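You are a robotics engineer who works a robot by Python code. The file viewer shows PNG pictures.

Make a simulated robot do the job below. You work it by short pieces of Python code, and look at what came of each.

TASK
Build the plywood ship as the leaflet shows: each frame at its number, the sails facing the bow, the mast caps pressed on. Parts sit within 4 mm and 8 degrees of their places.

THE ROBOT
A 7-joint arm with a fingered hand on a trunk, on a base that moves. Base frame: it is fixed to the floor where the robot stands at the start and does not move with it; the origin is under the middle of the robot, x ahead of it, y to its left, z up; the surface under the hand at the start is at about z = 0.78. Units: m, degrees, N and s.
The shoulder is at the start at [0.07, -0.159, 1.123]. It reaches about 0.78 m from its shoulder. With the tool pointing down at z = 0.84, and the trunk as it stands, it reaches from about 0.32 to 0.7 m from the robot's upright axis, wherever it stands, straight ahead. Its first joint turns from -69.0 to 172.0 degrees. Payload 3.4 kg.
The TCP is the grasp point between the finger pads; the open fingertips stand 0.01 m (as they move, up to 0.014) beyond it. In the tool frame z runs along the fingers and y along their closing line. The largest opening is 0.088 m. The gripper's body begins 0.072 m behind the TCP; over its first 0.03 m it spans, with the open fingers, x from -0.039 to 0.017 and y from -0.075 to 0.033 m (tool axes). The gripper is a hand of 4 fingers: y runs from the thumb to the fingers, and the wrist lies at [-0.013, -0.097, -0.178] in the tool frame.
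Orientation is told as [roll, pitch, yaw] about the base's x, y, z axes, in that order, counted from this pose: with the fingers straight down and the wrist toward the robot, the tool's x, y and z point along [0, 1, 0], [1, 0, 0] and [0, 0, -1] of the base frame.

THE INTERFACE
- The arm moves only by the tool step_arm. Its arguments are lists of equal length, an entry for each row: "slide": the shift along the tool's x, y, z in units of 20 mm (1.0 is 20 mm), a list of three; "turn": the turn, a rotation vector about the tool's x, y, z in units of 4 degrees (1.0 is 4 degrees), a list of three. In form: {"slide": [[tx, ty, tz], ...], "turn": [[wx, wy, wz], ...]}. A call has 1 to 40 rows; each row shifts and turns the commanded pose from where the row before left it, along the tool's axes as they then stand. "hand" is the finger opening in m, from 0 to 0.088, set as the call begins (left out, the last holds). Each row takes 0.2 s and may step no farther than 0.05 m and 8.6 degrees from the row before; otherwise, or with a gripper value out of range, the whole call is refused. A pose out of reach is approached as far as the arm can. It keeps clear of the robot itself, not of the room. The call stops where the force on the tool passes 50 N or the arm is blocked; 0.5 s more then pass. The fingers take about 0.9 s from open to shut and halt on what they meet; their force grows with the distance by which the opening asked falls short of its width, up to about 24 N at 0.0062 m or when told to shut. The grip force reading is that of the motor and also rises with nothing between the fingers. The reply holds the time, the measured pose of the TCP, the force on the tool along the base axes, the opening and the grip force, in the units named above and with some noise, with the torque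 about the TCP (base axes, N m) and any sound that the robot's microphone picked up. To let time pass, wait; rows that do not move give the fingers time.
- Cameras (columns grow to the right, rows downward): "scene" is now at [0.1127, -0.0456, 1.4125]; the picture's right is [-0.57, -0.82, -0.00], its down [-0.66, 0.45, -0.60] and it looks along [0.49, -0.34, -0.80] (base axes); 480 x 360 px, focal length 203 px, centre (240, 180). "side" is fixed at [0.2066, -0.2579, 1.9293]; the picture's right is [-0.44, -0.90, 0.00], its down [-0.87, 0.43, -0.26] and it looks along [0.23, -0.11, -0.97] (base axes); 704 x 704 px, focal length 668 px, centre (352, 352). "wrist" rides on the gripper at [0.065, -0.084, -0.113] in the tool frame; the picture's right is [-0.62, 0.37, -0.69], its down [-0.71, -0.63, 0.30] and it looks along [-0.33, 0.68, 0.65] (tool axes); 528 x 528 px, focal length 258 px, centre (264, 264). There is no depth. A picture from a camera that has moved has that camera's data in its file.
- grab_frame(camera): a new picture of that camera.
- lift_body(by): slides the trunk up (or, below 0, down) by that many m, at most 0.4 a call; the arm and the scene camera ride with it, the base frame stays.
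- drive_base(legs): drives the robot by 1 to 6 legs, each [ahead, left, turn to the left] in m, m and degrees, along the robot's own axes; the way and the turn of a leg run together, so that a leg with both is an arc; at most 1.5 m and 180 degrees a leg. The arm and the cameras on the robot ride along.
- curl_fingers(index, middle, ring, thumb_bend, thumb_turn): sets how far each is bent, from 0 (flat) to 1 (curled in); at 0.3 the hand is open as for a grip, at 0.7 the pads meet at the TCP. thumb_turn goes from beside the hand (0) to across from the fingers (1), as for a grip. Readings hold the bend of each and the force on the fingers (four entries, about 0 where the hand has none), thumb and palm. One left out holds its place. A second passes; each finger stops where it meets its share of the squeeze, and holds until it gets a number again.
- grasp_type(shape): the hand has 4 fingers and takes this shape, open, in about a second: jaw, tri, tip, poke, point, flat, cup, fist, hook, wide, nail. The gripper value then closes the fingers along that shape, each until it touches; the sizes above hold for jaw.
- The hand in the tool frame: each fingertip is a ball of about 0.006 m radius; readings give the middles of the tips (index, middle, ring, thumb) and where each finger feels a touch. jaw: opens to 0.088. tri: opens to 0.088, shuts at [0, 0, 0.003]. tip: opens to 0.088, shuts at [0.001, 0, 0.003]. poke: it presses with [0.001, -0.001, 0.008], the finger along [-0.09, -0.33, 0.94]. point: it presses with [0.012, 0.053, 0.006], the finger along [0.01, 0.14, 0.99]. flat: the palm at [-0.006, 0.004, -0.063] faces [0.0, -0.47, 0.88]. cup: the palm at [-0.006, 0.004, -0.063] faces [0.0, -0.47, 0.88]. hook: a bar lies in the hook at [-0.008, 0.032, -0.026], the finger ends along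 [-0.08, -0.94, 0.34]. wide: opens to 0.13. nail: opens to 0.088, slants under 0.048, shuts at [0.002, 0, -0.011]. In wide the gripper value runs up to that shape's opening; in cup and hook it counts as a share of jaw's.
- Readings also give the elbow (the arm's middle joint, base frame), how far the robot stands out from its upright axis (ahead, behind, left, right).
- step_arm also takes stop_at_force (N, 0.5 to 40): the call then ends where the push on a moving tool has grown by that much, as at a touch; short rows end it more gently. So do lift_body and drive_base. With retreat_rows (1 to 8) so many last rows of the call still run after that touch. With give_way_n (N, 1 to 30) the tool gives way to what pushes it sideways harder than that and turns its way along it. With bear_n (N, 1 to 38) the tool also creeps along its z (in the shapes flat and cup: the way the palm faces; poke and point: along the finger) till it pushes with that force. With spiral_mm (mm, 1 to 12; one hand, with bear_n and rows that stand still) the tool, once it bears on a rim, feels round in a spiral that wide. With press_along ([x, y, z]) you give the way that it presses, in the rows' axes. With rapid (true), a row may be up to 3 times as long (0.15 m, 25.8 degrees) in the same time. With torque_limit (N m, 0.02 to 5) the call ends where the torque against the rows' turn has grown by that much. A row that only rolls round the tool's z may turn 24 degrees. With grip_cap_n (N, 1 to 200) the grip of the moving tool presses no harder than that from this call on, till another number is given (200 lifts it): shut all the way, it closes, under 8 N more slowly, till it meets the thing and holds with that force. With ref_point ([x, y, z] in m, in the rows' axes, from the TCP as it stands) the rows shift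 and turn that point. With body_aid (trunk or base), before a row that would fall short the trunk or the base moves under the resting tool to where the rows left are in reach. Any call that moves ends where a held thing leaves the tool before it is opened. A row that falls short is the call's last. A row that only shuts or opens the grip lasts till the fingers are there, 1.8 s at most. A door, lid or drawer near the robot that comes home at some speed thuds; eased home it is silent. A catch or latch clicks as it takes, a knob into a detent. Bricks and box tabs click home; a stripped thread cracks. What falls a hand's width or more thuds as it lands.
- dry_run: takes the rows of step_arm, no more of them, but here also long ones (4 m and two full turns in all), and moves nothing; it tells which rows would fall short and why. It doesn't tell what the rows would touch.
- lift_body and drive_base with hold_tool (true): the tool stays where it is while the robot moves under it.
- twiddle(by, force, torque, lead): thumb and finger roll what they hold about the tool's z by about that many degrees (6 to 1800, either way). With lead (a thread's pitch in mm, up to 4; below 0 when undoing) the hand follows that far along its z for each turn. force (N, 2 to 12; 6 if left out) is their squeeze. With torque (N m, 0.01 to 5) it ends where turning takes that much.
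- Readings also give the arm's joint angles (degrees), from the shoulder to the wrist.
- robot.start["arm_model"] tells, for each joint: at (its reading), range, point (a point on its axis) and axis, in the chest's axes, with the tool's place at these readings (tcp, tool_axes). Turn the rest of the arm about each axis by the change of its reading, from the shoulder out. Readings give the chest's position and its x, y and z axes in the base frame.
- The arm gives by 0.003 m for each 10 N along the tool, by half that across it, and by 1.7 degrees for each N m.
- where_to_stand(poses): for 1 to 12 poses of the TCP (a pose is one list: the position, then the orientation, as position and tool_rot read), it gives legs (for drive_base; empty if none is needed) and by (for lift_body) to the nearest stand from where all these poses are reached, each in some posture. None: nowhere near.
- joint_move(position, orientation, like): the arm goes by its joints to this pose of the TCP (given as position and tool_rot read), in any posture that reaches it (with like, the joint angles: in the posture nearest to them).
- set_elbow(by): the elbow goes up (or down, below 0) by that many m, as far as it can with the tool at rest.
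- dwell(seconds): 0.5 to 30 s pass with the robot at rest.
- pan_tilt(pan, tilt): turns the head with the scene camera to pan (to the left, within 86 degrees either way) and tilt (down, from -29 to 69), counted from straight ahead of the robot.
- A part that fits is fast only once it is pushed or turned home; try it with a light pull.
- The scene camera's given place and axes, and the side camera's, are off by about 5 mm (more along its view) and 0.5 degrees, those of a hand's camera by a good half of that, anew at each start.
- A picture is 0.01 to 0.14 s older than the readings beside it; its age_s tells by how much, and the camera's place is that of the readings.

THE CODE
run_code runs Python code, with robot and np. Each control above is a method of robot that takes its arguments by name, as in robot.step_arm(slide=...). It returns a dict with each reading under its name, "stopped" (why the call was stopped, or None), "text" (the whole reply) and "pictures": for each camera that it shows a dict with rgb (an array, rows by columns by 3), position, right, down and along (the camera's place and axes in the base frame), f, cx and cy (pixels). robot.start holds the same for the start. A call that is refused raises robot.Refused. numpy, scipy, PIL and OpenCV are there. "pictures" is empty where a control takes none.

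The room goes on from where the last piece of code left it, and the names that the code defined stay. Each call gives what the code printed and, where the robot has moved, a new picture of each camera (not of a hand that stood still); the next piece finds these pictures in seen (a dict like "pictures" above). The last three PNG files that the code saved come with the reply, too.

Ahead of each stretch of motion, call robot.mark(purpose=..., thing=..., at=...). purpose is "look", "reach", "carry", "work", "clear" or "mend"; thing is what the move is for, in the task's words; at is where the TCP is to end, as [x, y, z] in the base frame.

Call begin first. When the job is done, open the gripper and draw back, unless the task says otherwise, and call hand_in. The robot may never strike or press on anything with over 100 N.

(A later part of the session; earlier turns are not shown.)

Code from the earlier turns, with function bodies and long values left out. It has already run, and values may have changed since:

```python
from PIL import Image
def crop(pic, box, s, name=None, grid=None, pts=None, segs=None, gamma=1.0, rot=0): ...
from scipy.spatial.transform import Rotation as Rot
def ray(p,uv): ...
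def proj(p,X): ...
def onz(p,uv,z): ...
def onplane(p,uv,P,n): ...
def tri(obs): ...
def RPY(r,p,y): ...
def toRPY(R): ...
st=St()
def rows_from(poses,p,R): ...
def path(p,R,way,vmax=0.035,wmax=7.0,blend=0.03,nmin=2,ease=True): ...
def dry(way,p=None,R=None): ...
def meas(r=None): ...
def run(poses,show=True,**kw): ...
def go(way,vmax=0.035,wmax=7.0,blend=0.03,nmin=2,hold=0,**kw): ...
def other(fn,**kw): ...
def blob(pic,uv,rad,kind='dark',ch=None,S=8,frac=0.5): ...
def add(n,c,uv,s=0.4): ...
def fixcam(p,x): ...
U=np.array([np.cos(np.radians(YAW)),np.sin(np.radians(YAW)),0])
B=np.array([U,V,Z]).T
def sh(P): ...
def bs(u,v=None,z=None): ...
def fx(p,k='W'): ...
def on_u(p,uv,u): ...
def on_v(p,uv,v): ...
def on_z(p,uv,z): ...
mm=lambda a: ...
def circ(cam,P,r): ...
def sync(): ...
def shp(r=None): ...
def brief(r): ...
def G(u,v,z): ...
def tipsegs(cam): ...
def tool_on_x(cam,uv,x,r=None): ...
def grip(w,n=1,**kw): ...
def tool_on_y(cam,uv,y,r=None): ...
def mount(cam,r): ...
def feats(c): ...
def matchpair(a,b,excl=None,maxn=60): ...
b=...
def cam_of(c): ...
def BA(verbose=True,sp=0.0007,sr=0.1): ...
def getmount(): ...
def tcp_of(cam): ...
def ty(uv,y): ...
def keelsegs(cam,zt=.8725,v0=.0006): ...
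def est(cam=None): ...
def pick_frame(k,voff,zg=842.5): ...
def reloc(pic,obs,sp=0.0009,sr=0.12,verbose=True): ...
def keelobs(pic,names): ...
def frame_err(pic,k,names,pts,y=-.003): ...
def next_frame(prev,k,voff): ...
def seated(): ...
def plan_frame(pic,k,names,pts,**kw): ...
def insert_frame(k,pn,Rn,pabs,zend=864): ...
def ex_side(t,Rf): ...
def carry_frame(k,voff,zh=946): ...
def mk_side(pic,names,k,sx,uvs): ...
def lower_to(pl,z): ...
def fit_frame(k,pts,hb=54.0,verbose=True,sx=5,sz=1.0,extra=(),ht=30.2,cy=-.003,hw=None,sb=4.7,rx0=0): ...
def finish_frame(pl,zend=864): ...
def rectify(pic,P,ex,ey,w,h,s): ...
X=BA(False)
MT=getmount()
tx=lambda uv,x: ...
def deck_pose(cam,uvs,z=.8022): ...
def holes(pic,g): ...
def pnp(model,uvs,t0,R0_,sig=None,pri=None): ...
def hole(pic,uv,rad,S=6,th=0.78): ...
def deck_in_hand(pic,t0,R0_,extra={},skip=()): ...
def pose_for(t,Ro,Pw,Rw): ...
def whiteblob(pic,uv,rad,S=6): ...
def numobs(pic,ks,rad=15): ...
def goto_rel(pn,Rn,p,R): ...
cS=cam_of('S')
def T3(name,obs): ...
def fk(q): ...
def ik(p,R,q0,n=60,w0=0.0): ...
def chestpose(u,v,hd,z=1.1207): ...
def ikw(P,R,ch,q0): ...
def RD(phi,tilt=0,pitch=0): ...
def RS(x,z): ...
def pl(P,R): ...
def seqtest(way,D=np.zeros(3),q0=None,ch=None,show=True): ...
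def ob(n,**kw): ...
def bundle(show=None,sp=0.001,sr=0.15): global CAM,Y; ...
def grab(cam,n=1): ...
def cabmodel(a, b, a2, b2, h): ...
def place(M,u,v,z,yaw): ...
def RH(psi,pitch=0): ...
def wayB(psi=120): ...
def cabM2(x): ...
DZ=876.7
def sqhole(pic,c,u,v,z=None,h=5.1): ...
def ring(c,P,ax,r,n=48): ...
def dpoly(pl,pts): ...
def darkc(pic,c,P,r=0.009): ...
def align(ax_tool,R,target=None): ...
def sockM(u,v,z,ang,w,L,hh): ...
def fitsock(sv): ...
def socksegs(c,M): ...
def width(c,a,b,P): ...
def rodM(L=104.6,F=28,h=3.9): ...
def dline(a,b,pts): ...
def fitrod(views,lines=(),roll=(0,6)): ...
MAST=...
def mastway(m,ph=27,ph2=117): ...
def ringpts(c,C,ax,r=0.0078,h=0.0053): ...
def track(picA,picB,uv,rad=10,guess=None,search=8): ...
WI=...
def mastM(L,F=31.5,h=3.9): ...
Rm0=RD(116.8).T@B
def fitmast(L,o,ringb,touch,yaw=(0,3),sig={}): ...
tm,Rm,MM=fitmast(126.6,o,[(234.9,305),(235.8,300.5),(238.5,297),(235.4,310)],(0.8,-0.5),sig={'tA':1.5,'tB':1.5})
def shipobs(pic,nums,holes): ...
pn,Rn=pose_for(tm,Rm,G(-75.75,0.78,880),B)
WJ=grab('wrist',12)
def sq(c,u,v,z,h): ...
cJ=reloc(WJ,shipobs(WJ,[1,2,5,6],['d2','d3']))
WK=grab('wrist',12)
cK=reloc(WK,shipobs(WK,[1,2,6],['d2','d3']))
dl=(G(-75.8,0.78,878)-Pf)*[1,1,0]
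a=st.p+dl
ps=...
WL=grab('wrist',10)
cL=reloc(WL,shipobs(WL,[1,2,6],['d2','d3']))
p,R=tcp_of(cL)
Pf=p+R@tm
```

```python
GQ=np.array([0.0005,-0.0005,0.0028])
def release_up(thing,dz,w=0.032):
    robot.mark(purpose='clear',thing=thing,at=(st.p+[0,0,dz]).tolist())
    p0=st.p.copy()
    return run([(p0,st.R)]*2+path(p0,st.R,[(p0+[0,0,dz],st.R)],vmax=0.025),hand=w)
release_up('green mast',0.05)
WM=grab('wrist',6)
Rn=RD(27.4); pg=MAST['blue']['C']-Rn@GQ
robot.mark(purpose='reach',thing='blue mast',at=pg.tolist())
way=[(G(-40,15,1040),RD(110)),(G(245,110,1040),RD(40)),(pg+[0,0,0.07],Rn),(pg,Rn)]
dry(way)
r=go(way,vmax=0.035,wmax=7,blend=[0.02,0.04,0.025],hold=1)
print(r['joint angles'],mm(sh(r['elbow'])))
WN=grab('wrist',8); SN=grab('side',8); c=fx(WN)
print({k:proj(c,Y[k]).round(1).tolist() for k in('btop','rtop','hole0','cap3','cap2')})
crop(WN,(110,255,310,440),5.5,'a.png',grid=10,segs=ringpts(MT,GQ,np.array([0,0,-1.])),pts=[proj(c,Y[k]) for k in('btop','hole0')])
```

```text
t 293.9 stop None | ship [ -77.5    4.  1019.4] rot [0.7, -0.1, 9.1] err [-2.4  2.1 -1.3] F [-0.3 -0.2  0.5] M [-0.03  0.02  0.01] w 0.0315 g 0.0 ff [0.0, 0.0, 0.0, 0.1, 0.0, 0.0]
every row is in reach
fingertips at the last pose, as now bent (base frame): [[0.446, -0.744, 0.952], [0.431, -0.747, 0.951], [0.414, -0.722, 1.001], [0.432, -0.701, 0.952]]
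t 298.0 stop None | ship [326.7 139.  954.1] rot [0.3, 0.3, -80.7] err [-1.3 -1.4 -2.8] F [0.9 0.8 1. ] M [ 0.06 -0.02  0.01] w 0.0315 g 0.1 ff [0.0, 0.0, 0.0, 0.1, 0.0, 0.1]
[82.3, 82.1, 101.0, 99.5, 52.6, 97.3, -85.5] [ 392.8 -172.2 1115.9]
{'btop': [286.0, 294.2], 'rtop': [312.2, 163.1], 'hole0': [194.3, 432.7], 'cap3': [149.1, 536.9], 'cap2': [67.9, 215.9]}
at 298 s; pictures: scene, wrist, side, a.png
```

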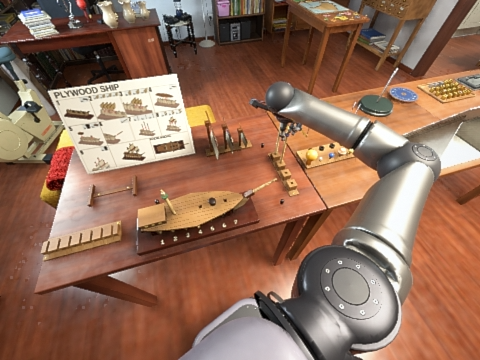

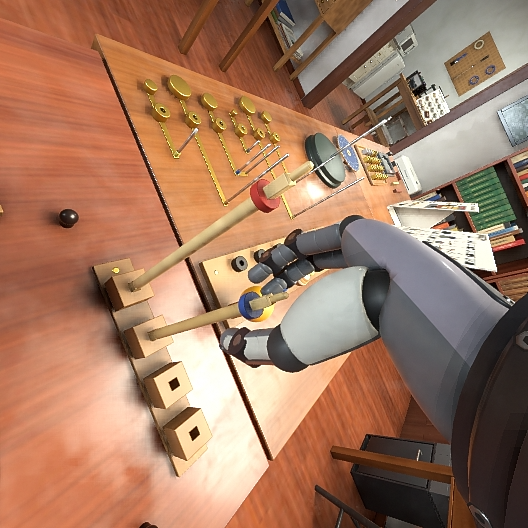

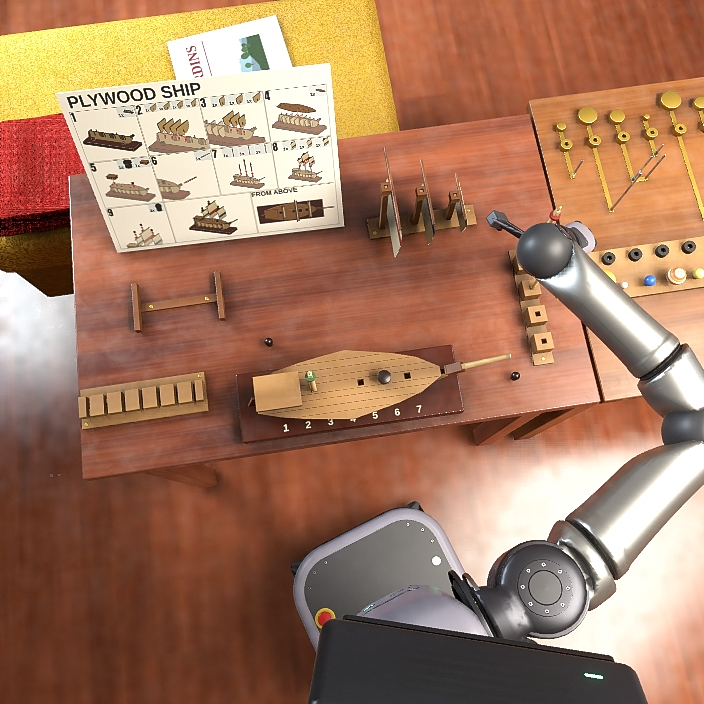

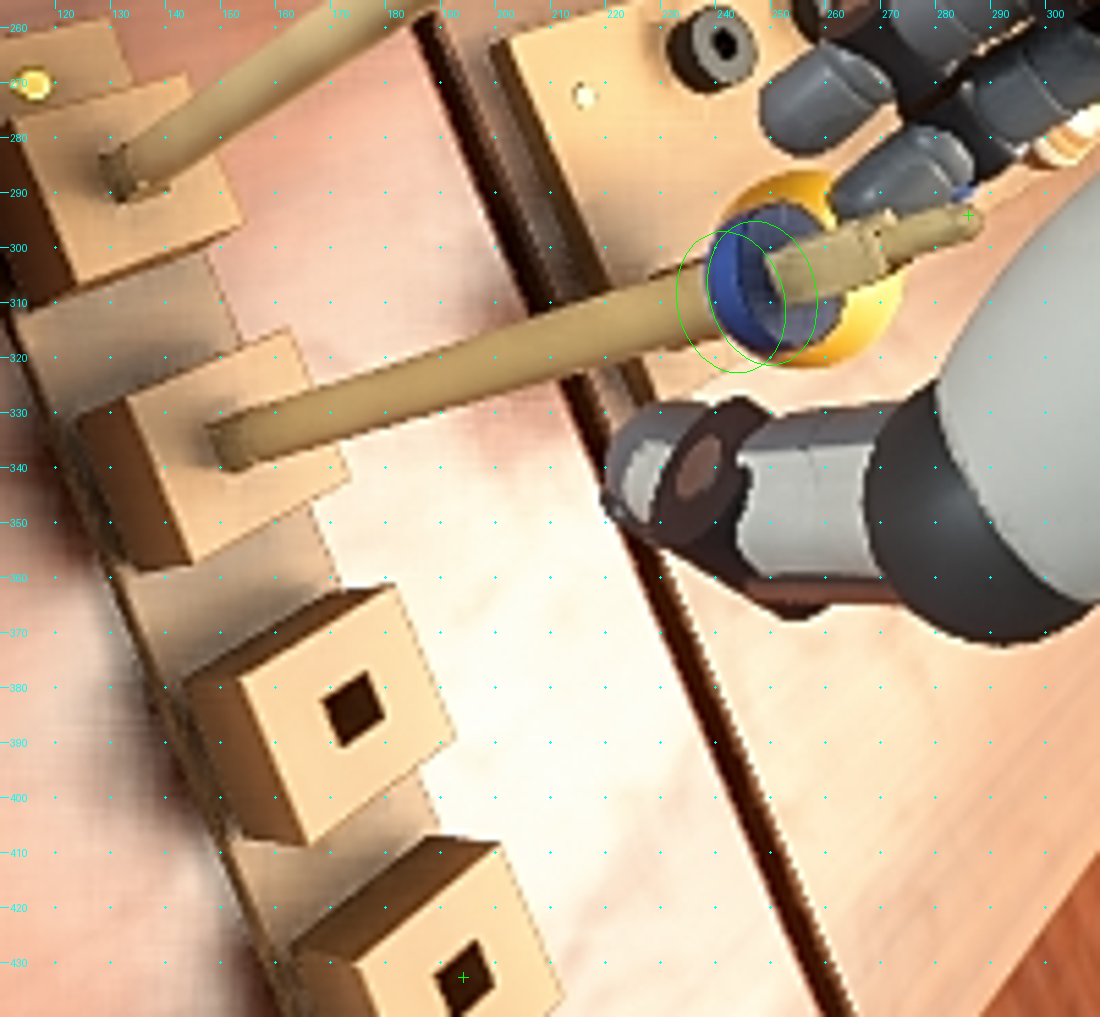

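```python
cN=reloc(WN,[(Y['hole0'],darkc(WN,c,Y['hole0'],0.009),.3),(Y['btop'],(286.6,294.7),.4),(Y['rtop'],(312.3,163.8),.8),(Y['screwH'],(116,270.4),.5),(Y['cap2'],(68.7,216.5),.7)])
p,R=tcp_of(cN); q=R.T@(MAST['blue']['C']-p); print(mm(q))
GQ=np.array([0.0006,-0.0005,0.0034])
r=go([(st.p+R@(q-GQ),st.R)],vmax=0.003,nmin=2,hold=1)
WO=grab('wrist',6); c=fx(WO)
crop(WO,(210,275,300,335),12,'a.png',grid=5,segs=ringpts(MT,GQ,np.array([0,0,-1.])),pts=[proj(MT,GQ-[0,0,0.0282])])
cO=reloc(WO,[(Y['hole0'],darkc(WO,c,Y['hole0'],0.009),.3)]+[(Y[k],track(WN,WO,uv,rad=6,guess=np.array(uv)+proj(c,Y[k])-proj(fx(WN),Y[k]))[0],.4) for k,uv in(('btop',(286.6,294.7)),('rtop',(312.3,163.8)),('screwH',(116,270.4)))])
p,R=tcp_of(cO); q=R.T@(MAST['blue']['C']-p); print(mm(q))
```

```text
reloc shift [-0.2  0.1  0. ] [ 0.13 -0.04  0.04] res [[0.2, -0.0], [-0.1, 0.1], [0.2, 0.2], [-0.3, -1.0], [-0.2, 0.2]]
[ 0.7  1.2 -1. ]
t 299.0 stop None | ship [327.8 139.7 958.5] rot [0.3, 0.3, -80.7] err [-1.7 -1.4 -2.7] F [-0.2 -0.1 -0.1] M [ 0.01 -0.02  0.02] w 0.0315 g 0.1 ff [0.0, 0.0, 0.1, 0.1, 0.0, 0.0]
reloc shift [-1.  -0.5 -0.8] [ 0.02 -0.1  -0.05] res [[0.2, 0.1], [0.6, 0.0], [-0.5, 0.2], [-0.5, -0.9]]
[ 0.2 -0.6  3.5]
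at 299 s; pictures: scene, wrist, side, a.png
```

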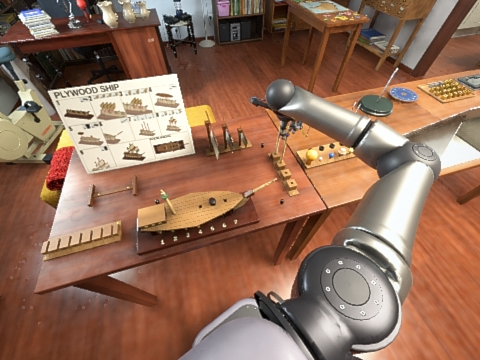

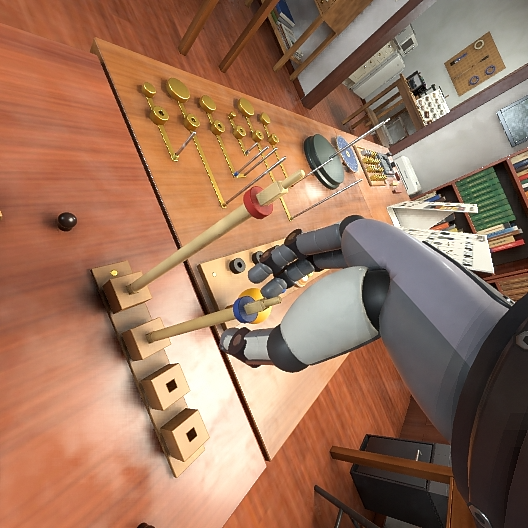

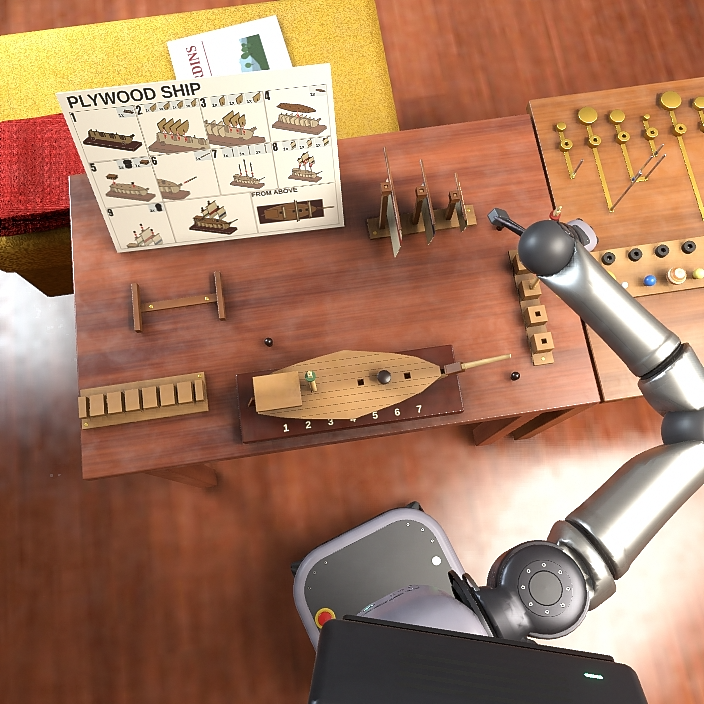

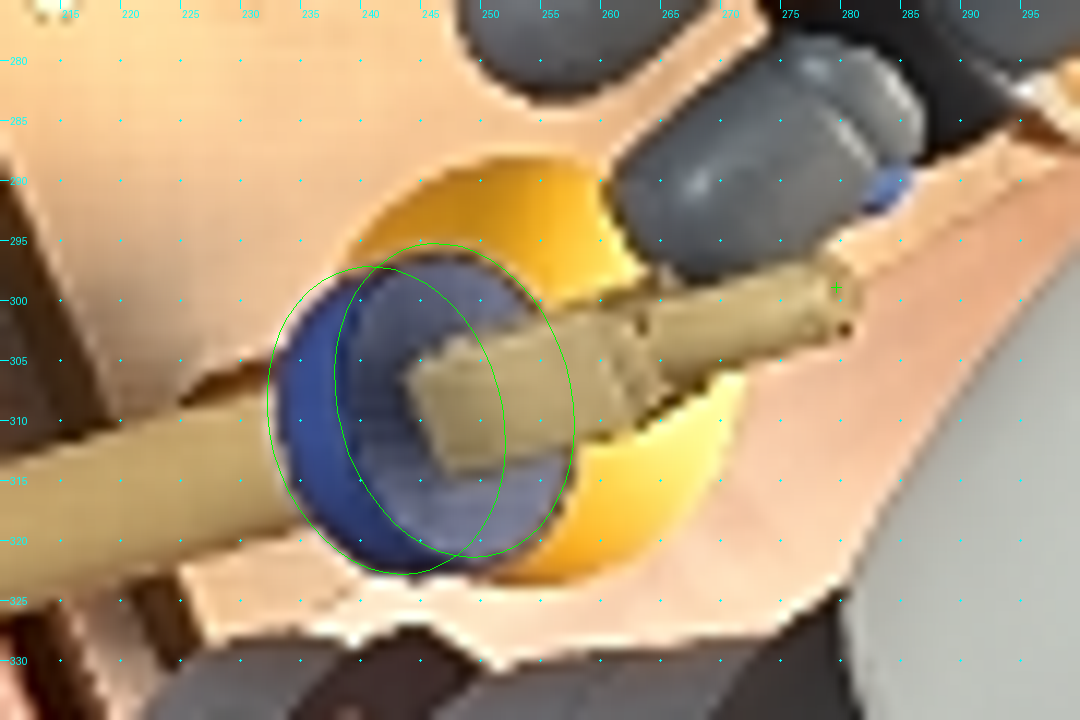

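```python
r=grip(0.0,n=1,grip_cap_n=9); print(r['fingertips'])
ok=r['finger forces'][4]>4 and r['gripper_width']>0.004
if ok:
    robot.mark(purpose='carry',thing='blue mast',at=G(76.1,0.55,1012).tolist())
    p0=st.p.copy()
    r=go([(p0+[0,0,0.04],st.R)],vmax=0.012)
    if r['finger forces'][4]>4:
        way=[(p0+[0,0,0.06]-U*0.004,st.R),(G(240,115,1070),RD(42)),(G(85,15,1085),RD(115)),(G(76.1,0.55,1061),RD(116.8))]
        r=go(way,vmax=0.035,wmax=7,blend=[0.02,0.05,0.015],hold=3)
        print(r['fingertips'],r['joint angles'],mm(sh(r['elbow'])))
        WP=grab('wrist',12); SP=grab('side',8); CP=grab('scene',8)
        crop(WP,(122,322,172,354),22,'a.png',grid=5)
        crop(WP,(228,285,290,320),18,'b.png',grid=5,gamma=0.55)
```

```text
t 300.5 stop None | ship [327.9 139.9 958.3] rot [0.3, 0.3, -80.7] err [-1.6 -1.3 -2.9] F [-0.1 -0.  -0.1] M [-0.   -0.02 -0.02] w 0.0072 g 8.9 ff [4.9, 5.1, 0.1, 0.1, 8.4, 0.0]
    {'mean force': [0.08, 0.04, 0.24], 'touch': [[0.0055, 0.0091, 0.0034], [-0.0051, 0.0072, 0.0041], None, [-0.001, -0.0065, 0.0033]]}
[[0.0079, 0.0116, 0.0037], [-0.008, 0.0086, 0.0033], [-0.0199, -0.0061, -0.0499], [-0.0002, -0.0106, 0.0028]]
t 302.2 stop None | ship [328.8 138.1 998.5] rot [0.3, 0.3, -80.7] err [-0.7 -3.  -2.7] F [-0.6  0.4 -0.2] M [-0.01 -0.    0.01] w 0.0067 g 9.1 ff [5.5, 4.4, 0.0, 0.0, 8.6, 0.1]
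    {'touch': [[0.0055, 0.0063, 0.0028], [-0.0045, 0.0078, 0.0026], None, [0.0, -0.0068, 0.0031]]}
t 306.2 stop None | ship [  76.1   -0.2 1059. ] rot [0.3, -0.2, 8.9] err [-0.  -0.8 -2. ] F [0.5 0.1 0.6] M [0.04 0.01 0.02] w 0.0073 g 9.1 ff [6.3, 4.5, 0.1, 0.0, 8.7, 0.0]
    {'mean force': [-0.32, 0.22, 0.35], 'touch': [[0.0063, 0.0075, 0.0031], [-0.004, 0.0073, 0.0035], None, [0.0013, -0.0062, 0.0032]]}
[[0.0082, 0.0118, 0.0036], [-0.0077, 0.0092, 0.0027], [-0.0207, -0.0038, -0.0546], [0.0014, -0.0111, 0.0013]] [89.1, 81.1, 118.9, 136.2, 83.4, 83.7, -133.4] [ 388.4 -172.9 1136.8]
at 306 s; pictures: scene, wrist, side, a.png, b.png
```

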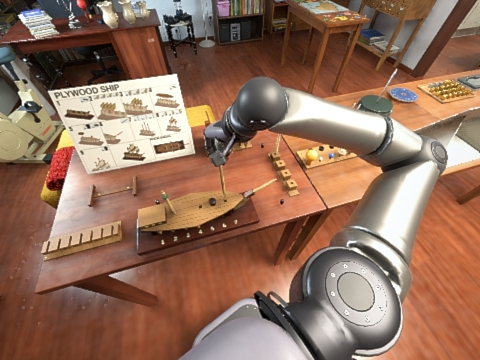

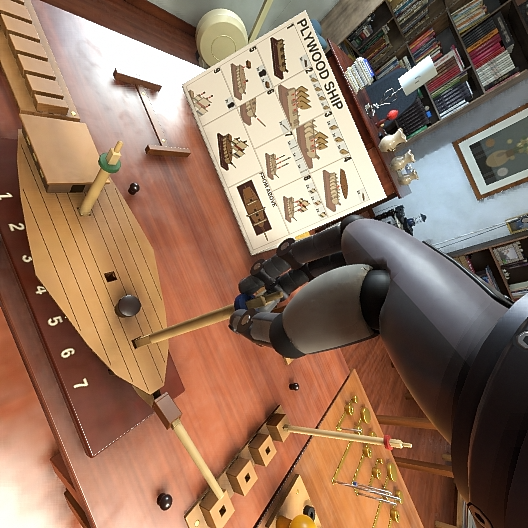

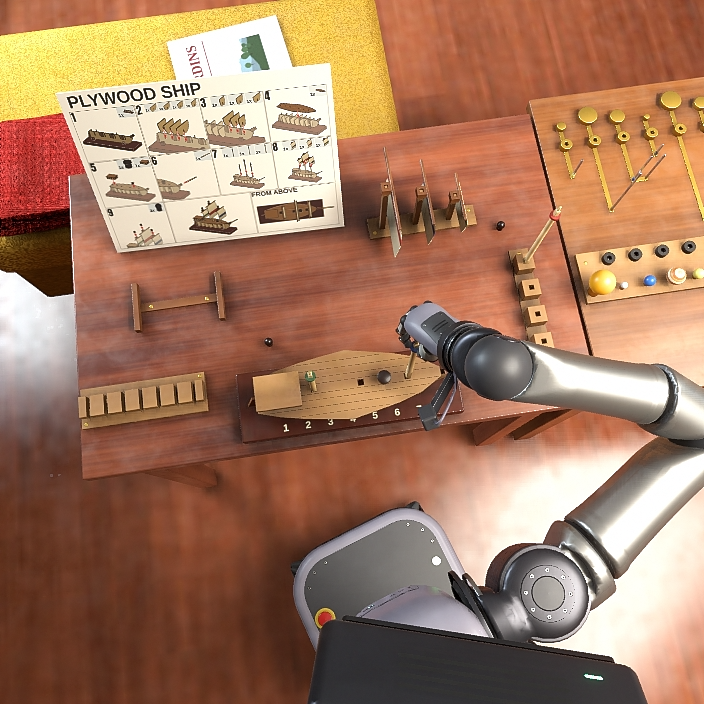

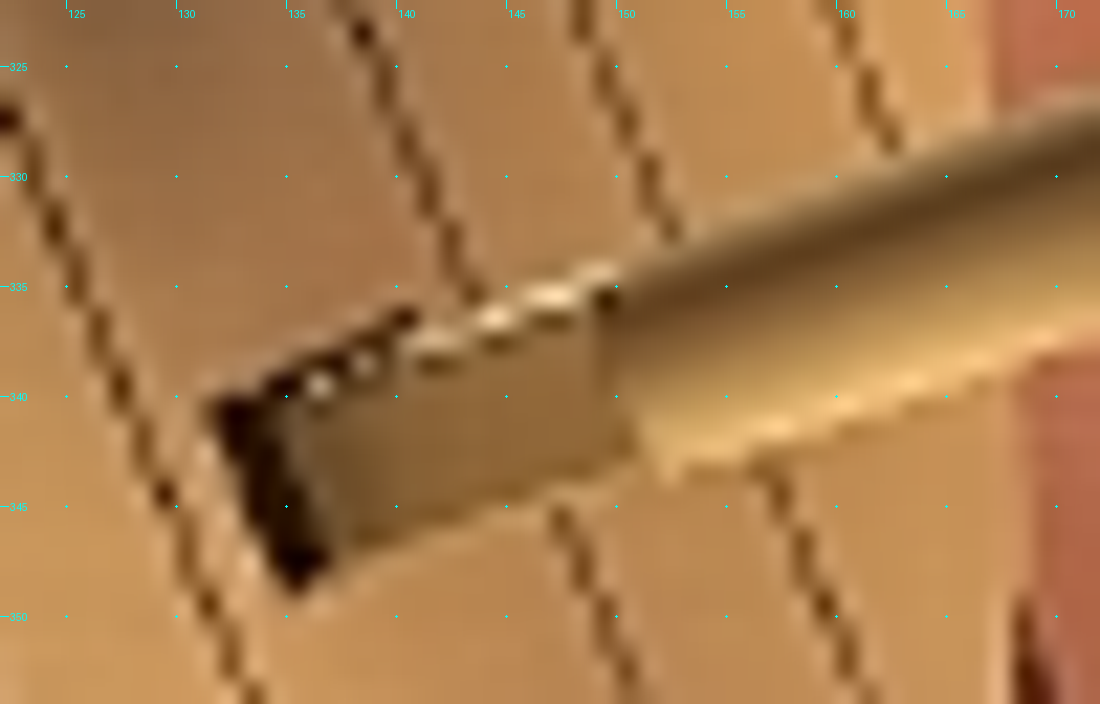

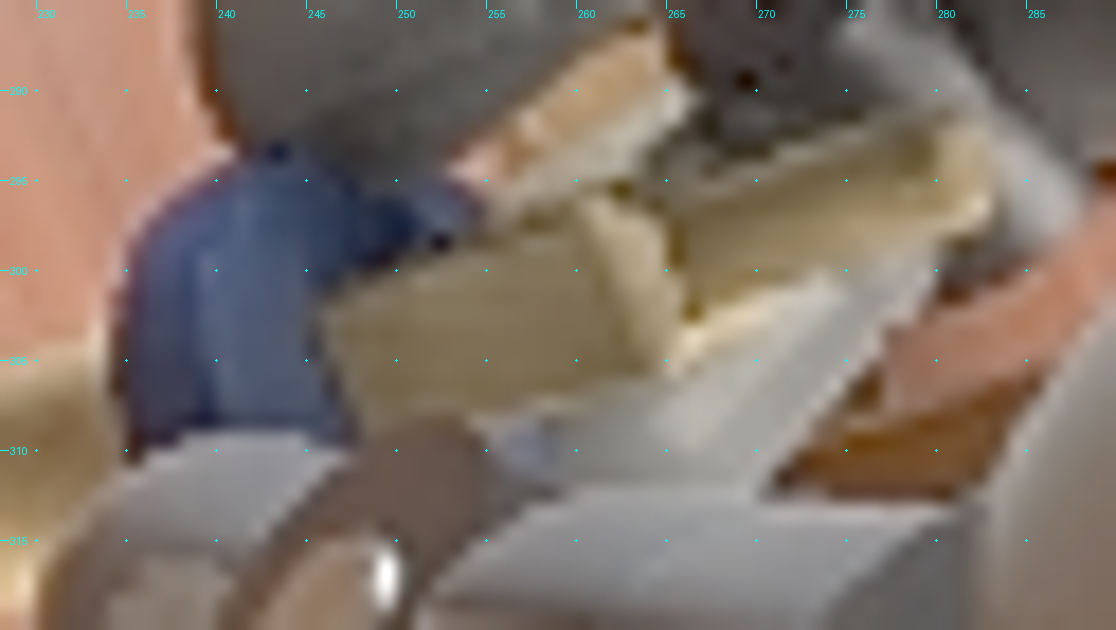

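```python
o={'eA':(134.1,340.6),'eB':(137.0,347.6),'sA':(148.7,335.8),'sB':(151.3,343.2),'top':(281.5,294.6),'hA':(245.6,302.3),'tA':(260.3,297),'tB':(263.7,306)}
tm,Rm,MM=fitmast(166.5,o,[(234.3,303),(235.4,298.5),(238.3,295),(235,308)],(1.1,0.8),sig={'tA':1.5,'tB':1.5,'sA':1.2,'sB':1.2})
cP=reloc(WP,shipobs(WP,[1,2,3,5,6,7],['d2'])); p,R=tcp_of(cP); Pf=p+R@tm
print('foot',mm(sh(Pf)),Rot.from_matrix(B.T@R@Rm).as_rotvec(degrees=True).round(2))
crop(SP,(392,345,427,387),24,'a.png',grid=5,pts=[proj(cS,Pf+R@Rm@MM[k]) for k in('eA','eB','sA','sB')],segs=[sq(cS,76.1,0.6,DZ,5.1)])
crop(WP,(122,322,172,354),22,'b.png',grid=5,pts=[proj(MT,tm+Rm@MM[k]) for k in('eA','eB','sA','sB')],segs=[sq(cP,76.1,0.6,DZ,5.1)])
```

```text
collar [1.35 1.04 1.89] rot [-1.12 -1.09  0.05] [166.5  32.7   3.9] sd [0.26 0.35 0.51 0.15 0.11 2.06] max 1.2 foot [ -0.   -3.3 168.3]
reloc shift [-0.6 -0.4  0. ] [ 0.13 -0.14 -0.14] res [[-1.2, 0.1], [0.9, 0.1], [-6.5, 1.6], [0.3, -0.2], [0.2, -0.2], [0.0, -0.1], [0.1, -0.2]]
foot [ 75.6  -3.2 891.9] [-1.18 -0.68  0.27]
at 306 s; pictures: a.png, b.png
```

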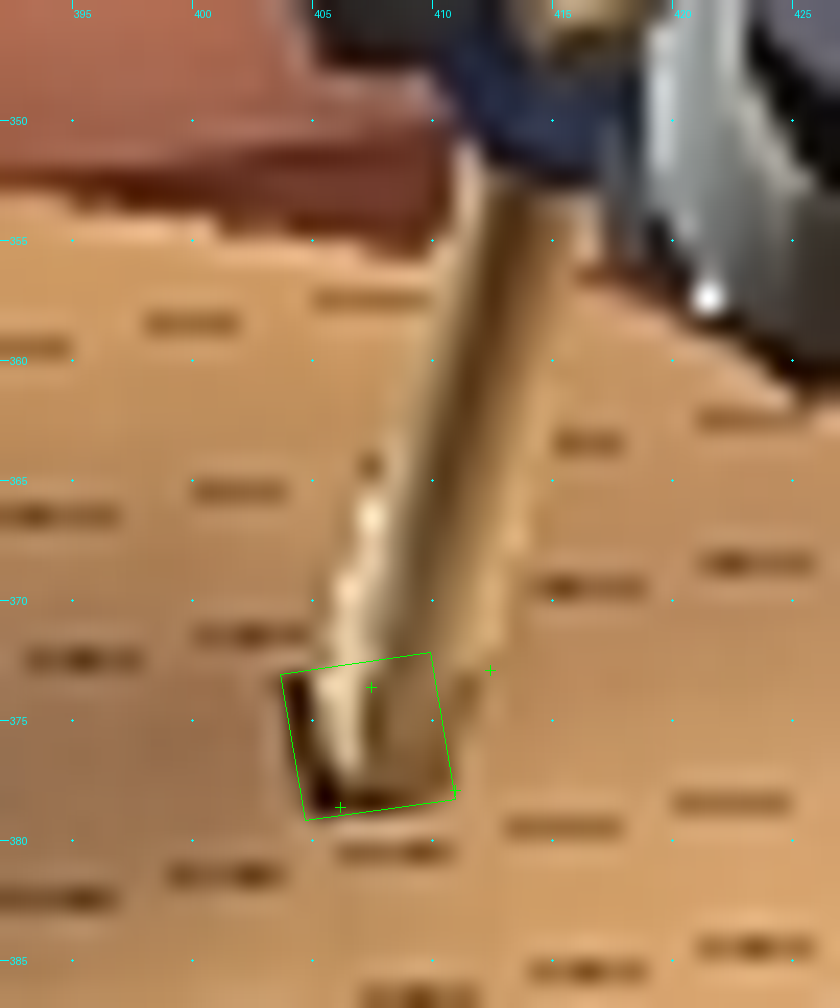

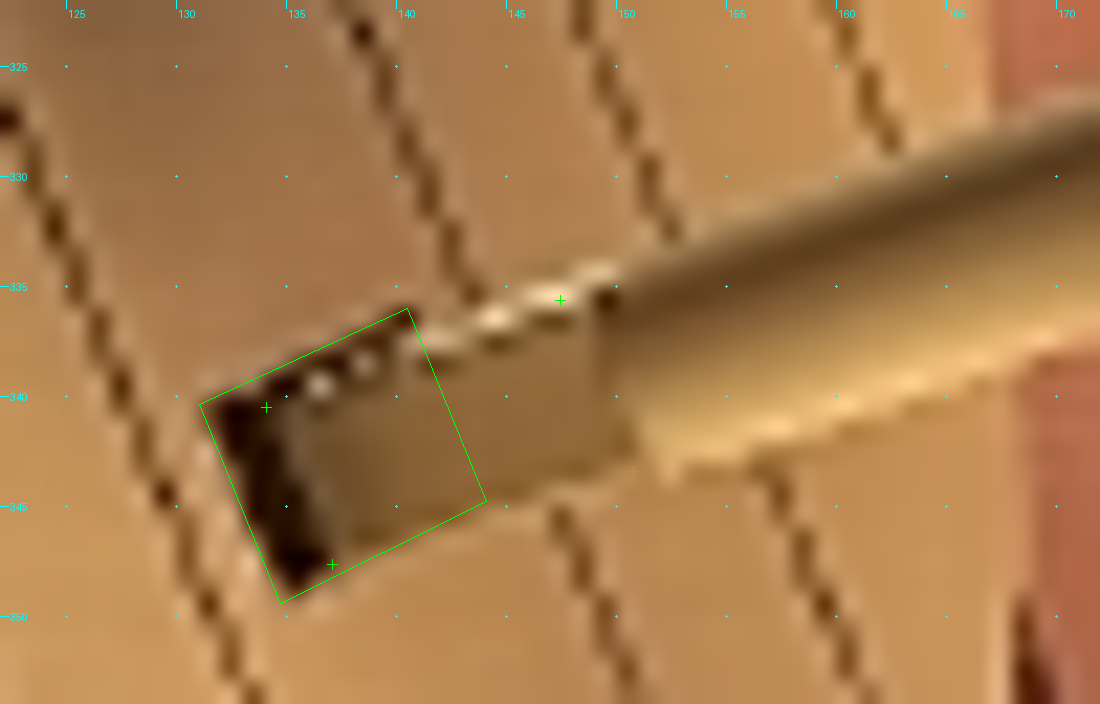

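```python
def extra(pic,ks):
    c=fx(pic); return [(Y[k],darkc(pic,c,Y[k],0.009),.5) for k in ks]
cP=reloc(WP,shipobs(WP,[5,6,7],['d2'])+extra(WP,['hole0'])); p,R=tcp_of(cP); Pf=p+R@tm; print('foot',mm(sh(Pf)),Rot.from_matrix(B.T@R@Rm).as_rotvec(degrees=True).round(2))
pn,Rn=pose_for(tm,Rm,G(76.1,0.55,879),B)
r=go([goto_rel(pn,Rn,p,R)],vmax=0.007,nmin=3,hold=2)
WQ=grab('wrist',12); SQ=grab('side',12)
cQ=reloc(WQ,shipobs(WQ,[5,6,7],['d2'])+extra(WQ,['hole0'])); p,R=tcp_of(cQ); Pf=p+R@tm; print('foot',mm(sh(Pf)),Rot.from_matrix(B.T@R@Rm).as_rotvec(degrees=True).round(2))
crop(SQ,(392,355,427,387),24,'a.png',grid=5,pts=[proj(cS,Pf+R@Rm@MM[k]) for k in('eA','eB')],segs=[sq(cS,76.1,0.6,DZ,5.1)])
crop(WQ,(122,322,172,354),22,'b.png',grid=5,pts=[proj(MT,tm+Rm@MM[k]) for k in('eA','eB','sA','sB')],segs=[sq(cQ,76.1,0.6,DZ,5.1)])
```

```text
reloc shift [-0.7 -0.4 -0.1] [ 0.1  -0.07 -0.05] res [[0.1, 0.0], [0.0, 0.1], [-0.1, 0.1], [-0.1, -0.1], [0.2, -0.2]]
foot [ 75.5  -3.1 891.9] [-1.13 -0.64  0.16]
t 307.6 stop None | ship [  77.2   -0.6 1047. ] rot [0.5, -1.5, 8.9] err [-1.4 -1.4 -1.1] F [-0.6 -0.1 -0.7] M [-0.01 -0.08  0.01] w 0.0075 g 8.9 ff [6.7, 5.5, 0.1, 0.0, 8.9, 0.1]
    {'mean force': [-0.35, -0.31, -0.06], 'touch': [[0.0053, 0.008, 0.0038], [-0.0037, 0.007, 0.0025], None, [0.0008, -0.0072, 0.0012]]}
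reloc shift [-0.1  0.2 -0.4] [ 0.07 -0.03 -0.01] res [[0.0, 0.1], [0.0, 0.1], [-0.1, 0.1], [0.0, -0.0], [-0.1, -0.3]]
foot [ 75.3   0.1 879. ] [ 0.02 -0.01  0.17]
at 308 s; pictures: scene, wrist, side, a.png, b.png
```

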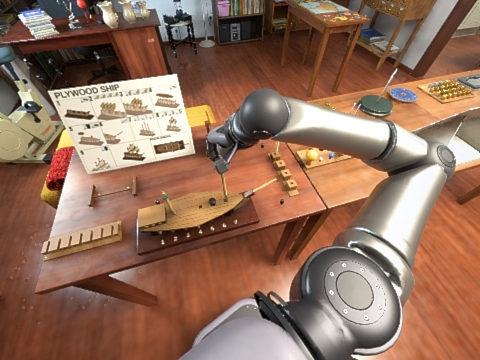

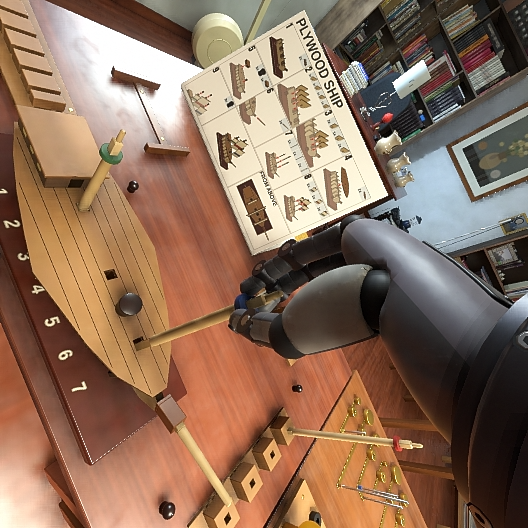

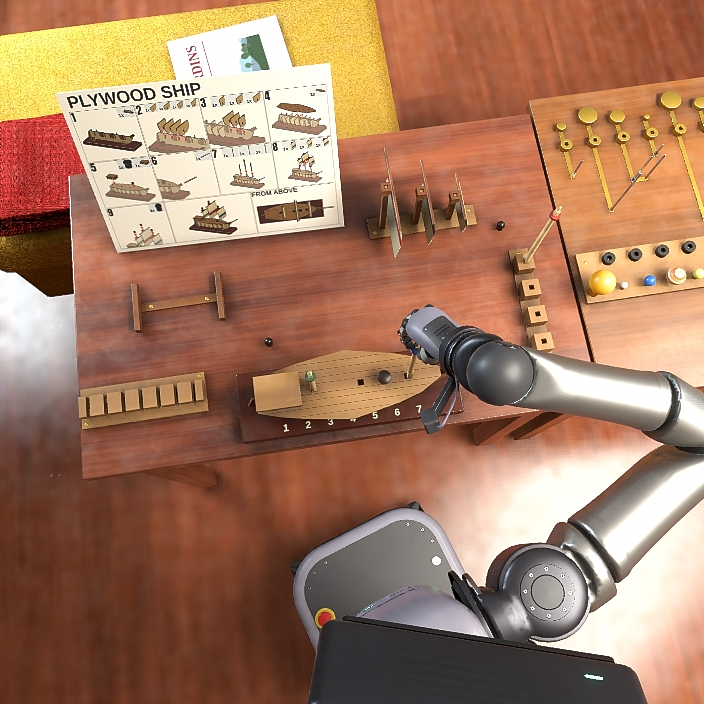

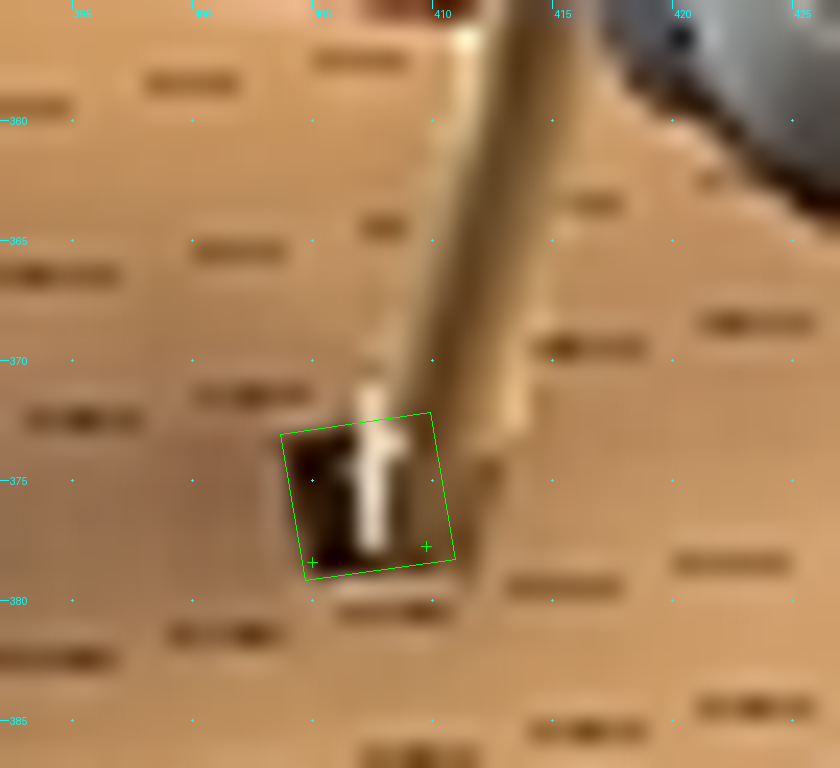

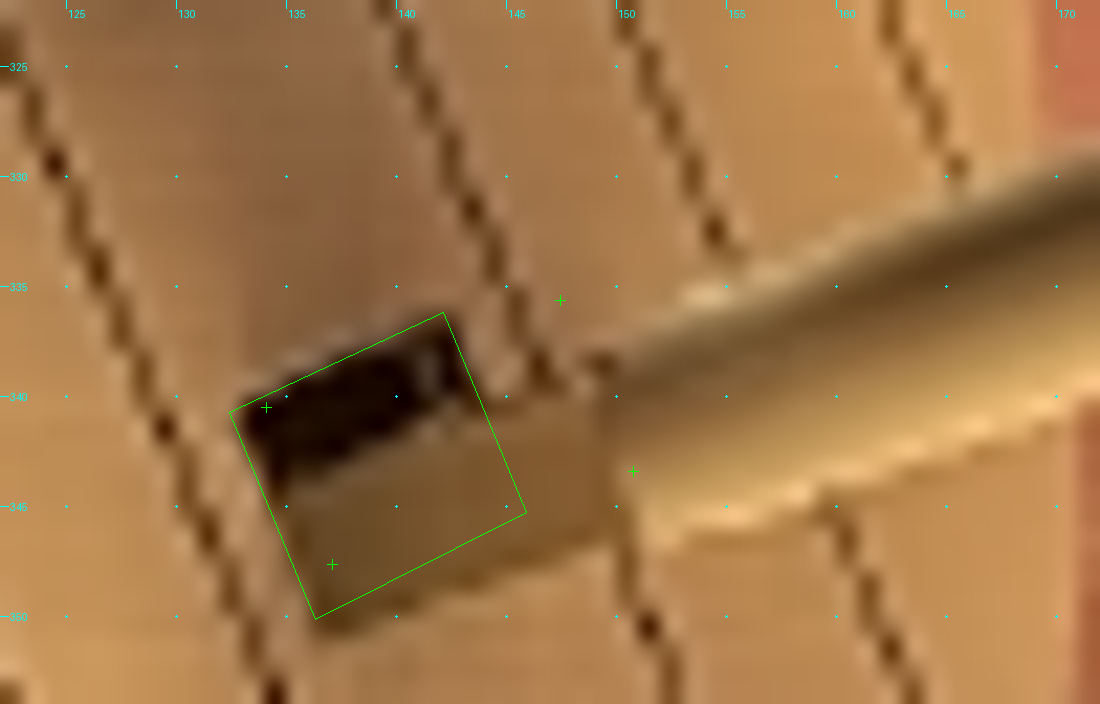

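```python
print(sh(st.p), st.last.get('text')[:1500])
```

```text
[0.0786 0.0008 1.0481] t: 307.6
position: [0.379, -0.4438, 1.047]
tool_rot: [0.5, -1.5, 8.9]
contact_force: [0.1, 0.6, -0.7]
mean force: [-0.35, -0.31, -0.06]
moment: [-0.07, 0.03, 0.01]
gripper_width: 0.0075
grasp_force: 8.9
shape: tri
bend: [0.65, 0.68, 1.0, 0.66, 1.0]
finger forces: [6.7, 5.5, 0.1, 0.0, 8.9, 0.1]
fingertips: [[0.0073, 0.011, 0.0038], [-0.0077, 0.0092, 0.0027], [-0.021, -0.0028, -0.054], [0.0019, -0.0107, 0.0017]]
touch: [[0.0053, 0.008, 0.0038], [-0.0037, 0.007, 0.0025], -, [0.0008, -0.0072, 0.0012]]
joint angles: [87.5, 83.8, 117.4, 138.3, 81.0, 79.8, -133.0]
elbow: [0.1081, -0.6923, 1.1287]
joints allow a turn about the tool's z of: [320.0, -30.0]
trunk travel left (down, up): [-0.741, 0.099]
robot x, y, heading: [-0.0198, -0.2525, 0.2]
stands out: [0.441, 0.253, 0.251, 0.502]
chest position: [-0.0177, -0.2585, 1.1188]
chest axes: [[1.0, 0.0014, -0.0001], [-0.0014, 1.0, 0.0016], [0.0001, -0.0016, 1.0]]
head pan, tilt: [-34.5, 53.1]
at 308 s; pictures: none, as the robot has not moved
```

```python
W1=grab('wrist',4); S1=grab('side',4)
print(o); print(ringb)
c1=fx(W1)
def foot_pts(c,t,R,M,p,Rt): 
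    return [proj(c,p+Rt@(t+R@M[k])) for k in M]
a=crop(WQ,(110,320,170,380),8,grid=10); b=crop(W1,(110,320,170,380),8,grid=10)
im=Image.new('RGB',(960,480)); im.paste(a,(0,0)); im.paste(b,(480,0)); im.save('a.png')
crop(W1,(0,0,528,528),2,'b.png',grid=50)
crop(W1,(215,270,300,335),11,'c.png',grid=10,pts=[proj(MT,tm+Rm@MM[k]) for k in MM])
```

```text
{'eA': (134.1, 340.6), 'eB': (137.0, 347.6), 'sA': (148.7, 335.8), 'sB': (151.3, 343.2), 'top': (281.5, 294.6), 'hA': (245.6, 302.3), 'tA': (260.3, 297), 'tB': (263.7, 306)}
Traceback (most recent call last):
  File "code167", line 2, in <module>
    print(o); print(ringb)
                    ^^^^^
NameError: name 'ringb' is not defined
at 308 s; pictures: none, as the robot has not moved
```

```python
c1=fx(W1)
a=crop(WQ,(110,320,170,380),8,grid=10); b=crop(W1,(110,320,170,380),8,grid=10)
im=Image.new('RGB',(960,480)); im.paste(a,(0,0)); im.paste(b,(480,0)); im.save('a.png')
crop(W1,(0,0,528,528),2,'b.png',grid=50)
crop(W1,(215,270,300,335),11,'c.png',grid=10,pts=[proj(MT,tm+Rm@MM[k]) for k in MM])
print(tm,Rm,Rm0)
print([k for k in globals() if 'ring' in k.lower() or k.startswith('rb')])
```

```text
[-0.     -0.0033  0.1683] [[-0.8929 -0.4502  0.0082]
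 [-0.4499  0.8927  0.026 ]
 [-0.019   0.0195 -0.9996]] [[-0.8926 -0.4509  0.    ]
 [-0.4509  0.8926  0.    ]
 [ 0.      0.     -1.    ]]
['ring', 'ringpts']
at 308 s; pictures: a.png, b.png, c.png
```

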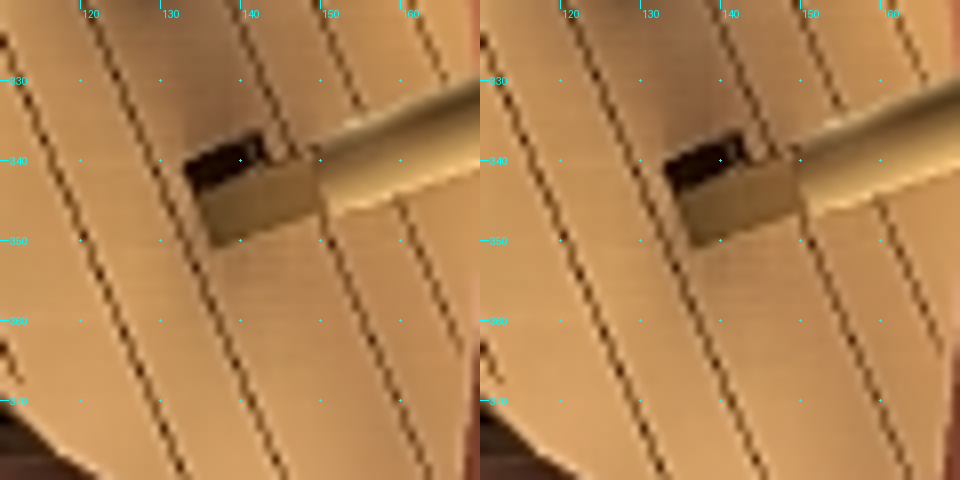

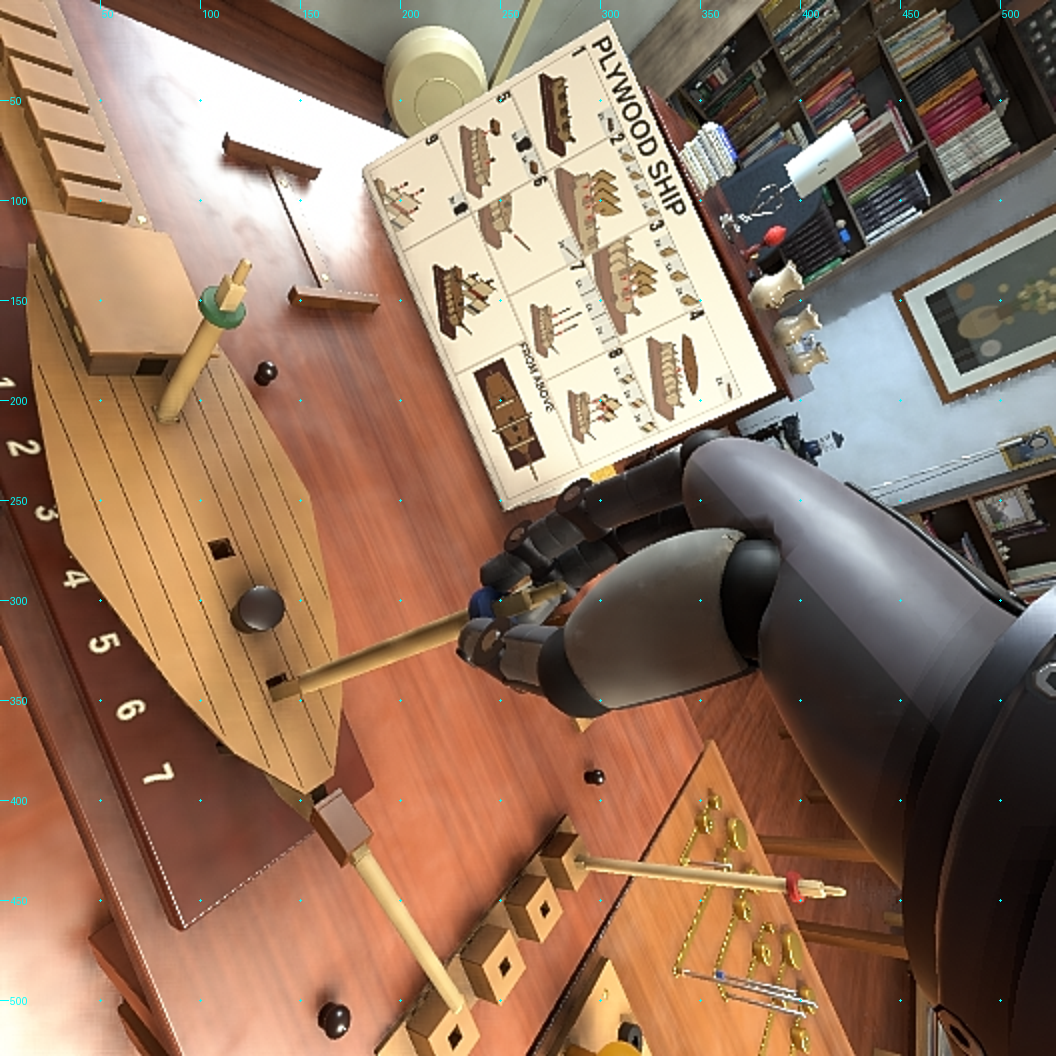

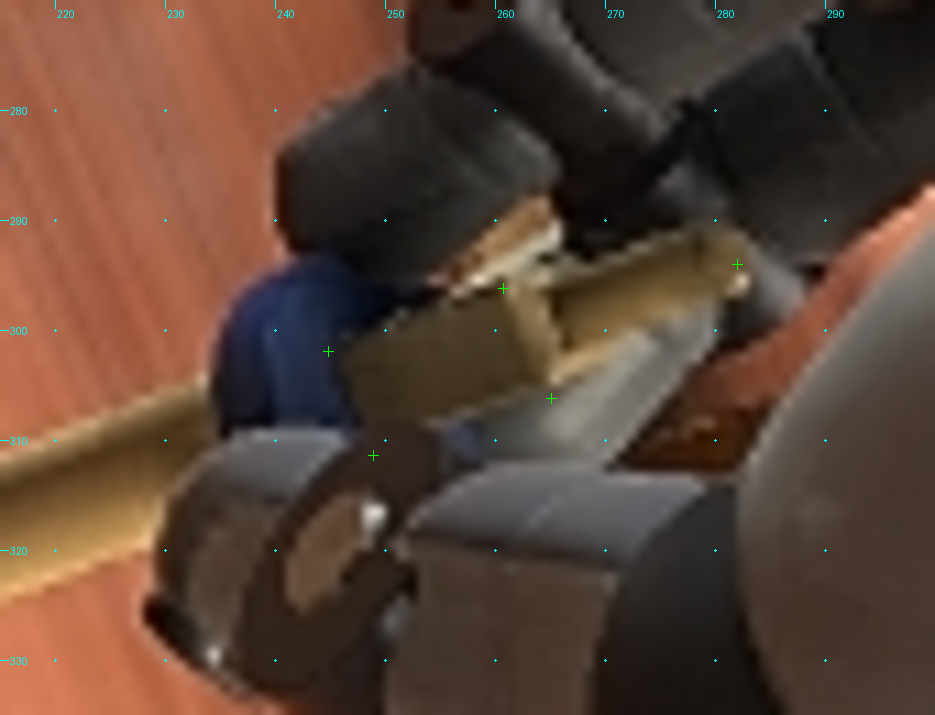

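```python
o={'eA':(133.7,344.0),'eB':(136.4,351.1),'sA':(148.2,339.2),'sB':(150.8,346.3),'top':(281.7,293.8),'hA':(245.6,301.9),'tA':(260.3,296.3),'tB':(263.7,305)}
rb=[(234.2,306),(234.6,302),(236,298.7),(238.5,295.8),(241,294.2)]
tm,Rm,MM=fitmast(166.5,o,rb,(1.1,0.8))
cQ=reloc(W1,shipobs(W1,[1,2,5,6,7],['d2'])+extra(W1,['hole0']) if False else shipobs(W1,[5,6,7],['d2']))
p,R=tcp_of(cQ)
print(mm(sh(p)), 'foot',mm(sh(p+R@tm)),'axis',(B.T@R@Rm[:,2]).round(4),'x axis',(B.T@R@Rm[:,0]).round(3))
print({k:mm(sh(X[k])) for k in ('d1','d2','d3')})
pts=[proj(cQ,p+R@(tm+Rm@MM[k])) for k in ('eA','eB','sA','sB')]
crop(W1,(120,325,165,365),20,'a.png',grid=10,pts=pts,segs=[sq(cQ,76.1,0.55,DZ,5.1)])
```

```text
collar [1.19 1.03 2.08] rot [-1.65 -2.13 -2.  ] [166.5  33.2   3.8] sd [0.25 0.35 0.49 0.15 0.1  1.86] max 1.8 foot [ -2.   -6.1 168.4]
reloc shift [-0.2  0.  -0.1] [ 0.02 -0.    0.  ] res [[0.1, 0.1], [0.1, -0.0], [-0.1, -0.1], [-0.0, -0.0]]
[  77.    -0.5 1047.7] foot [ 78.4  -1.7 879.2] axis [-0.0182  0.0095  0.9998] x axis [ 0.999 -0.034  0.019]
{'d1': array([-75.9,   0.7, 876.7]), 'd2': array([  0.1,   0.7, 876.7]), 'd3': array([ 76.1,   0.6, 876.7])}
at 308 s; pictures: a.png
```

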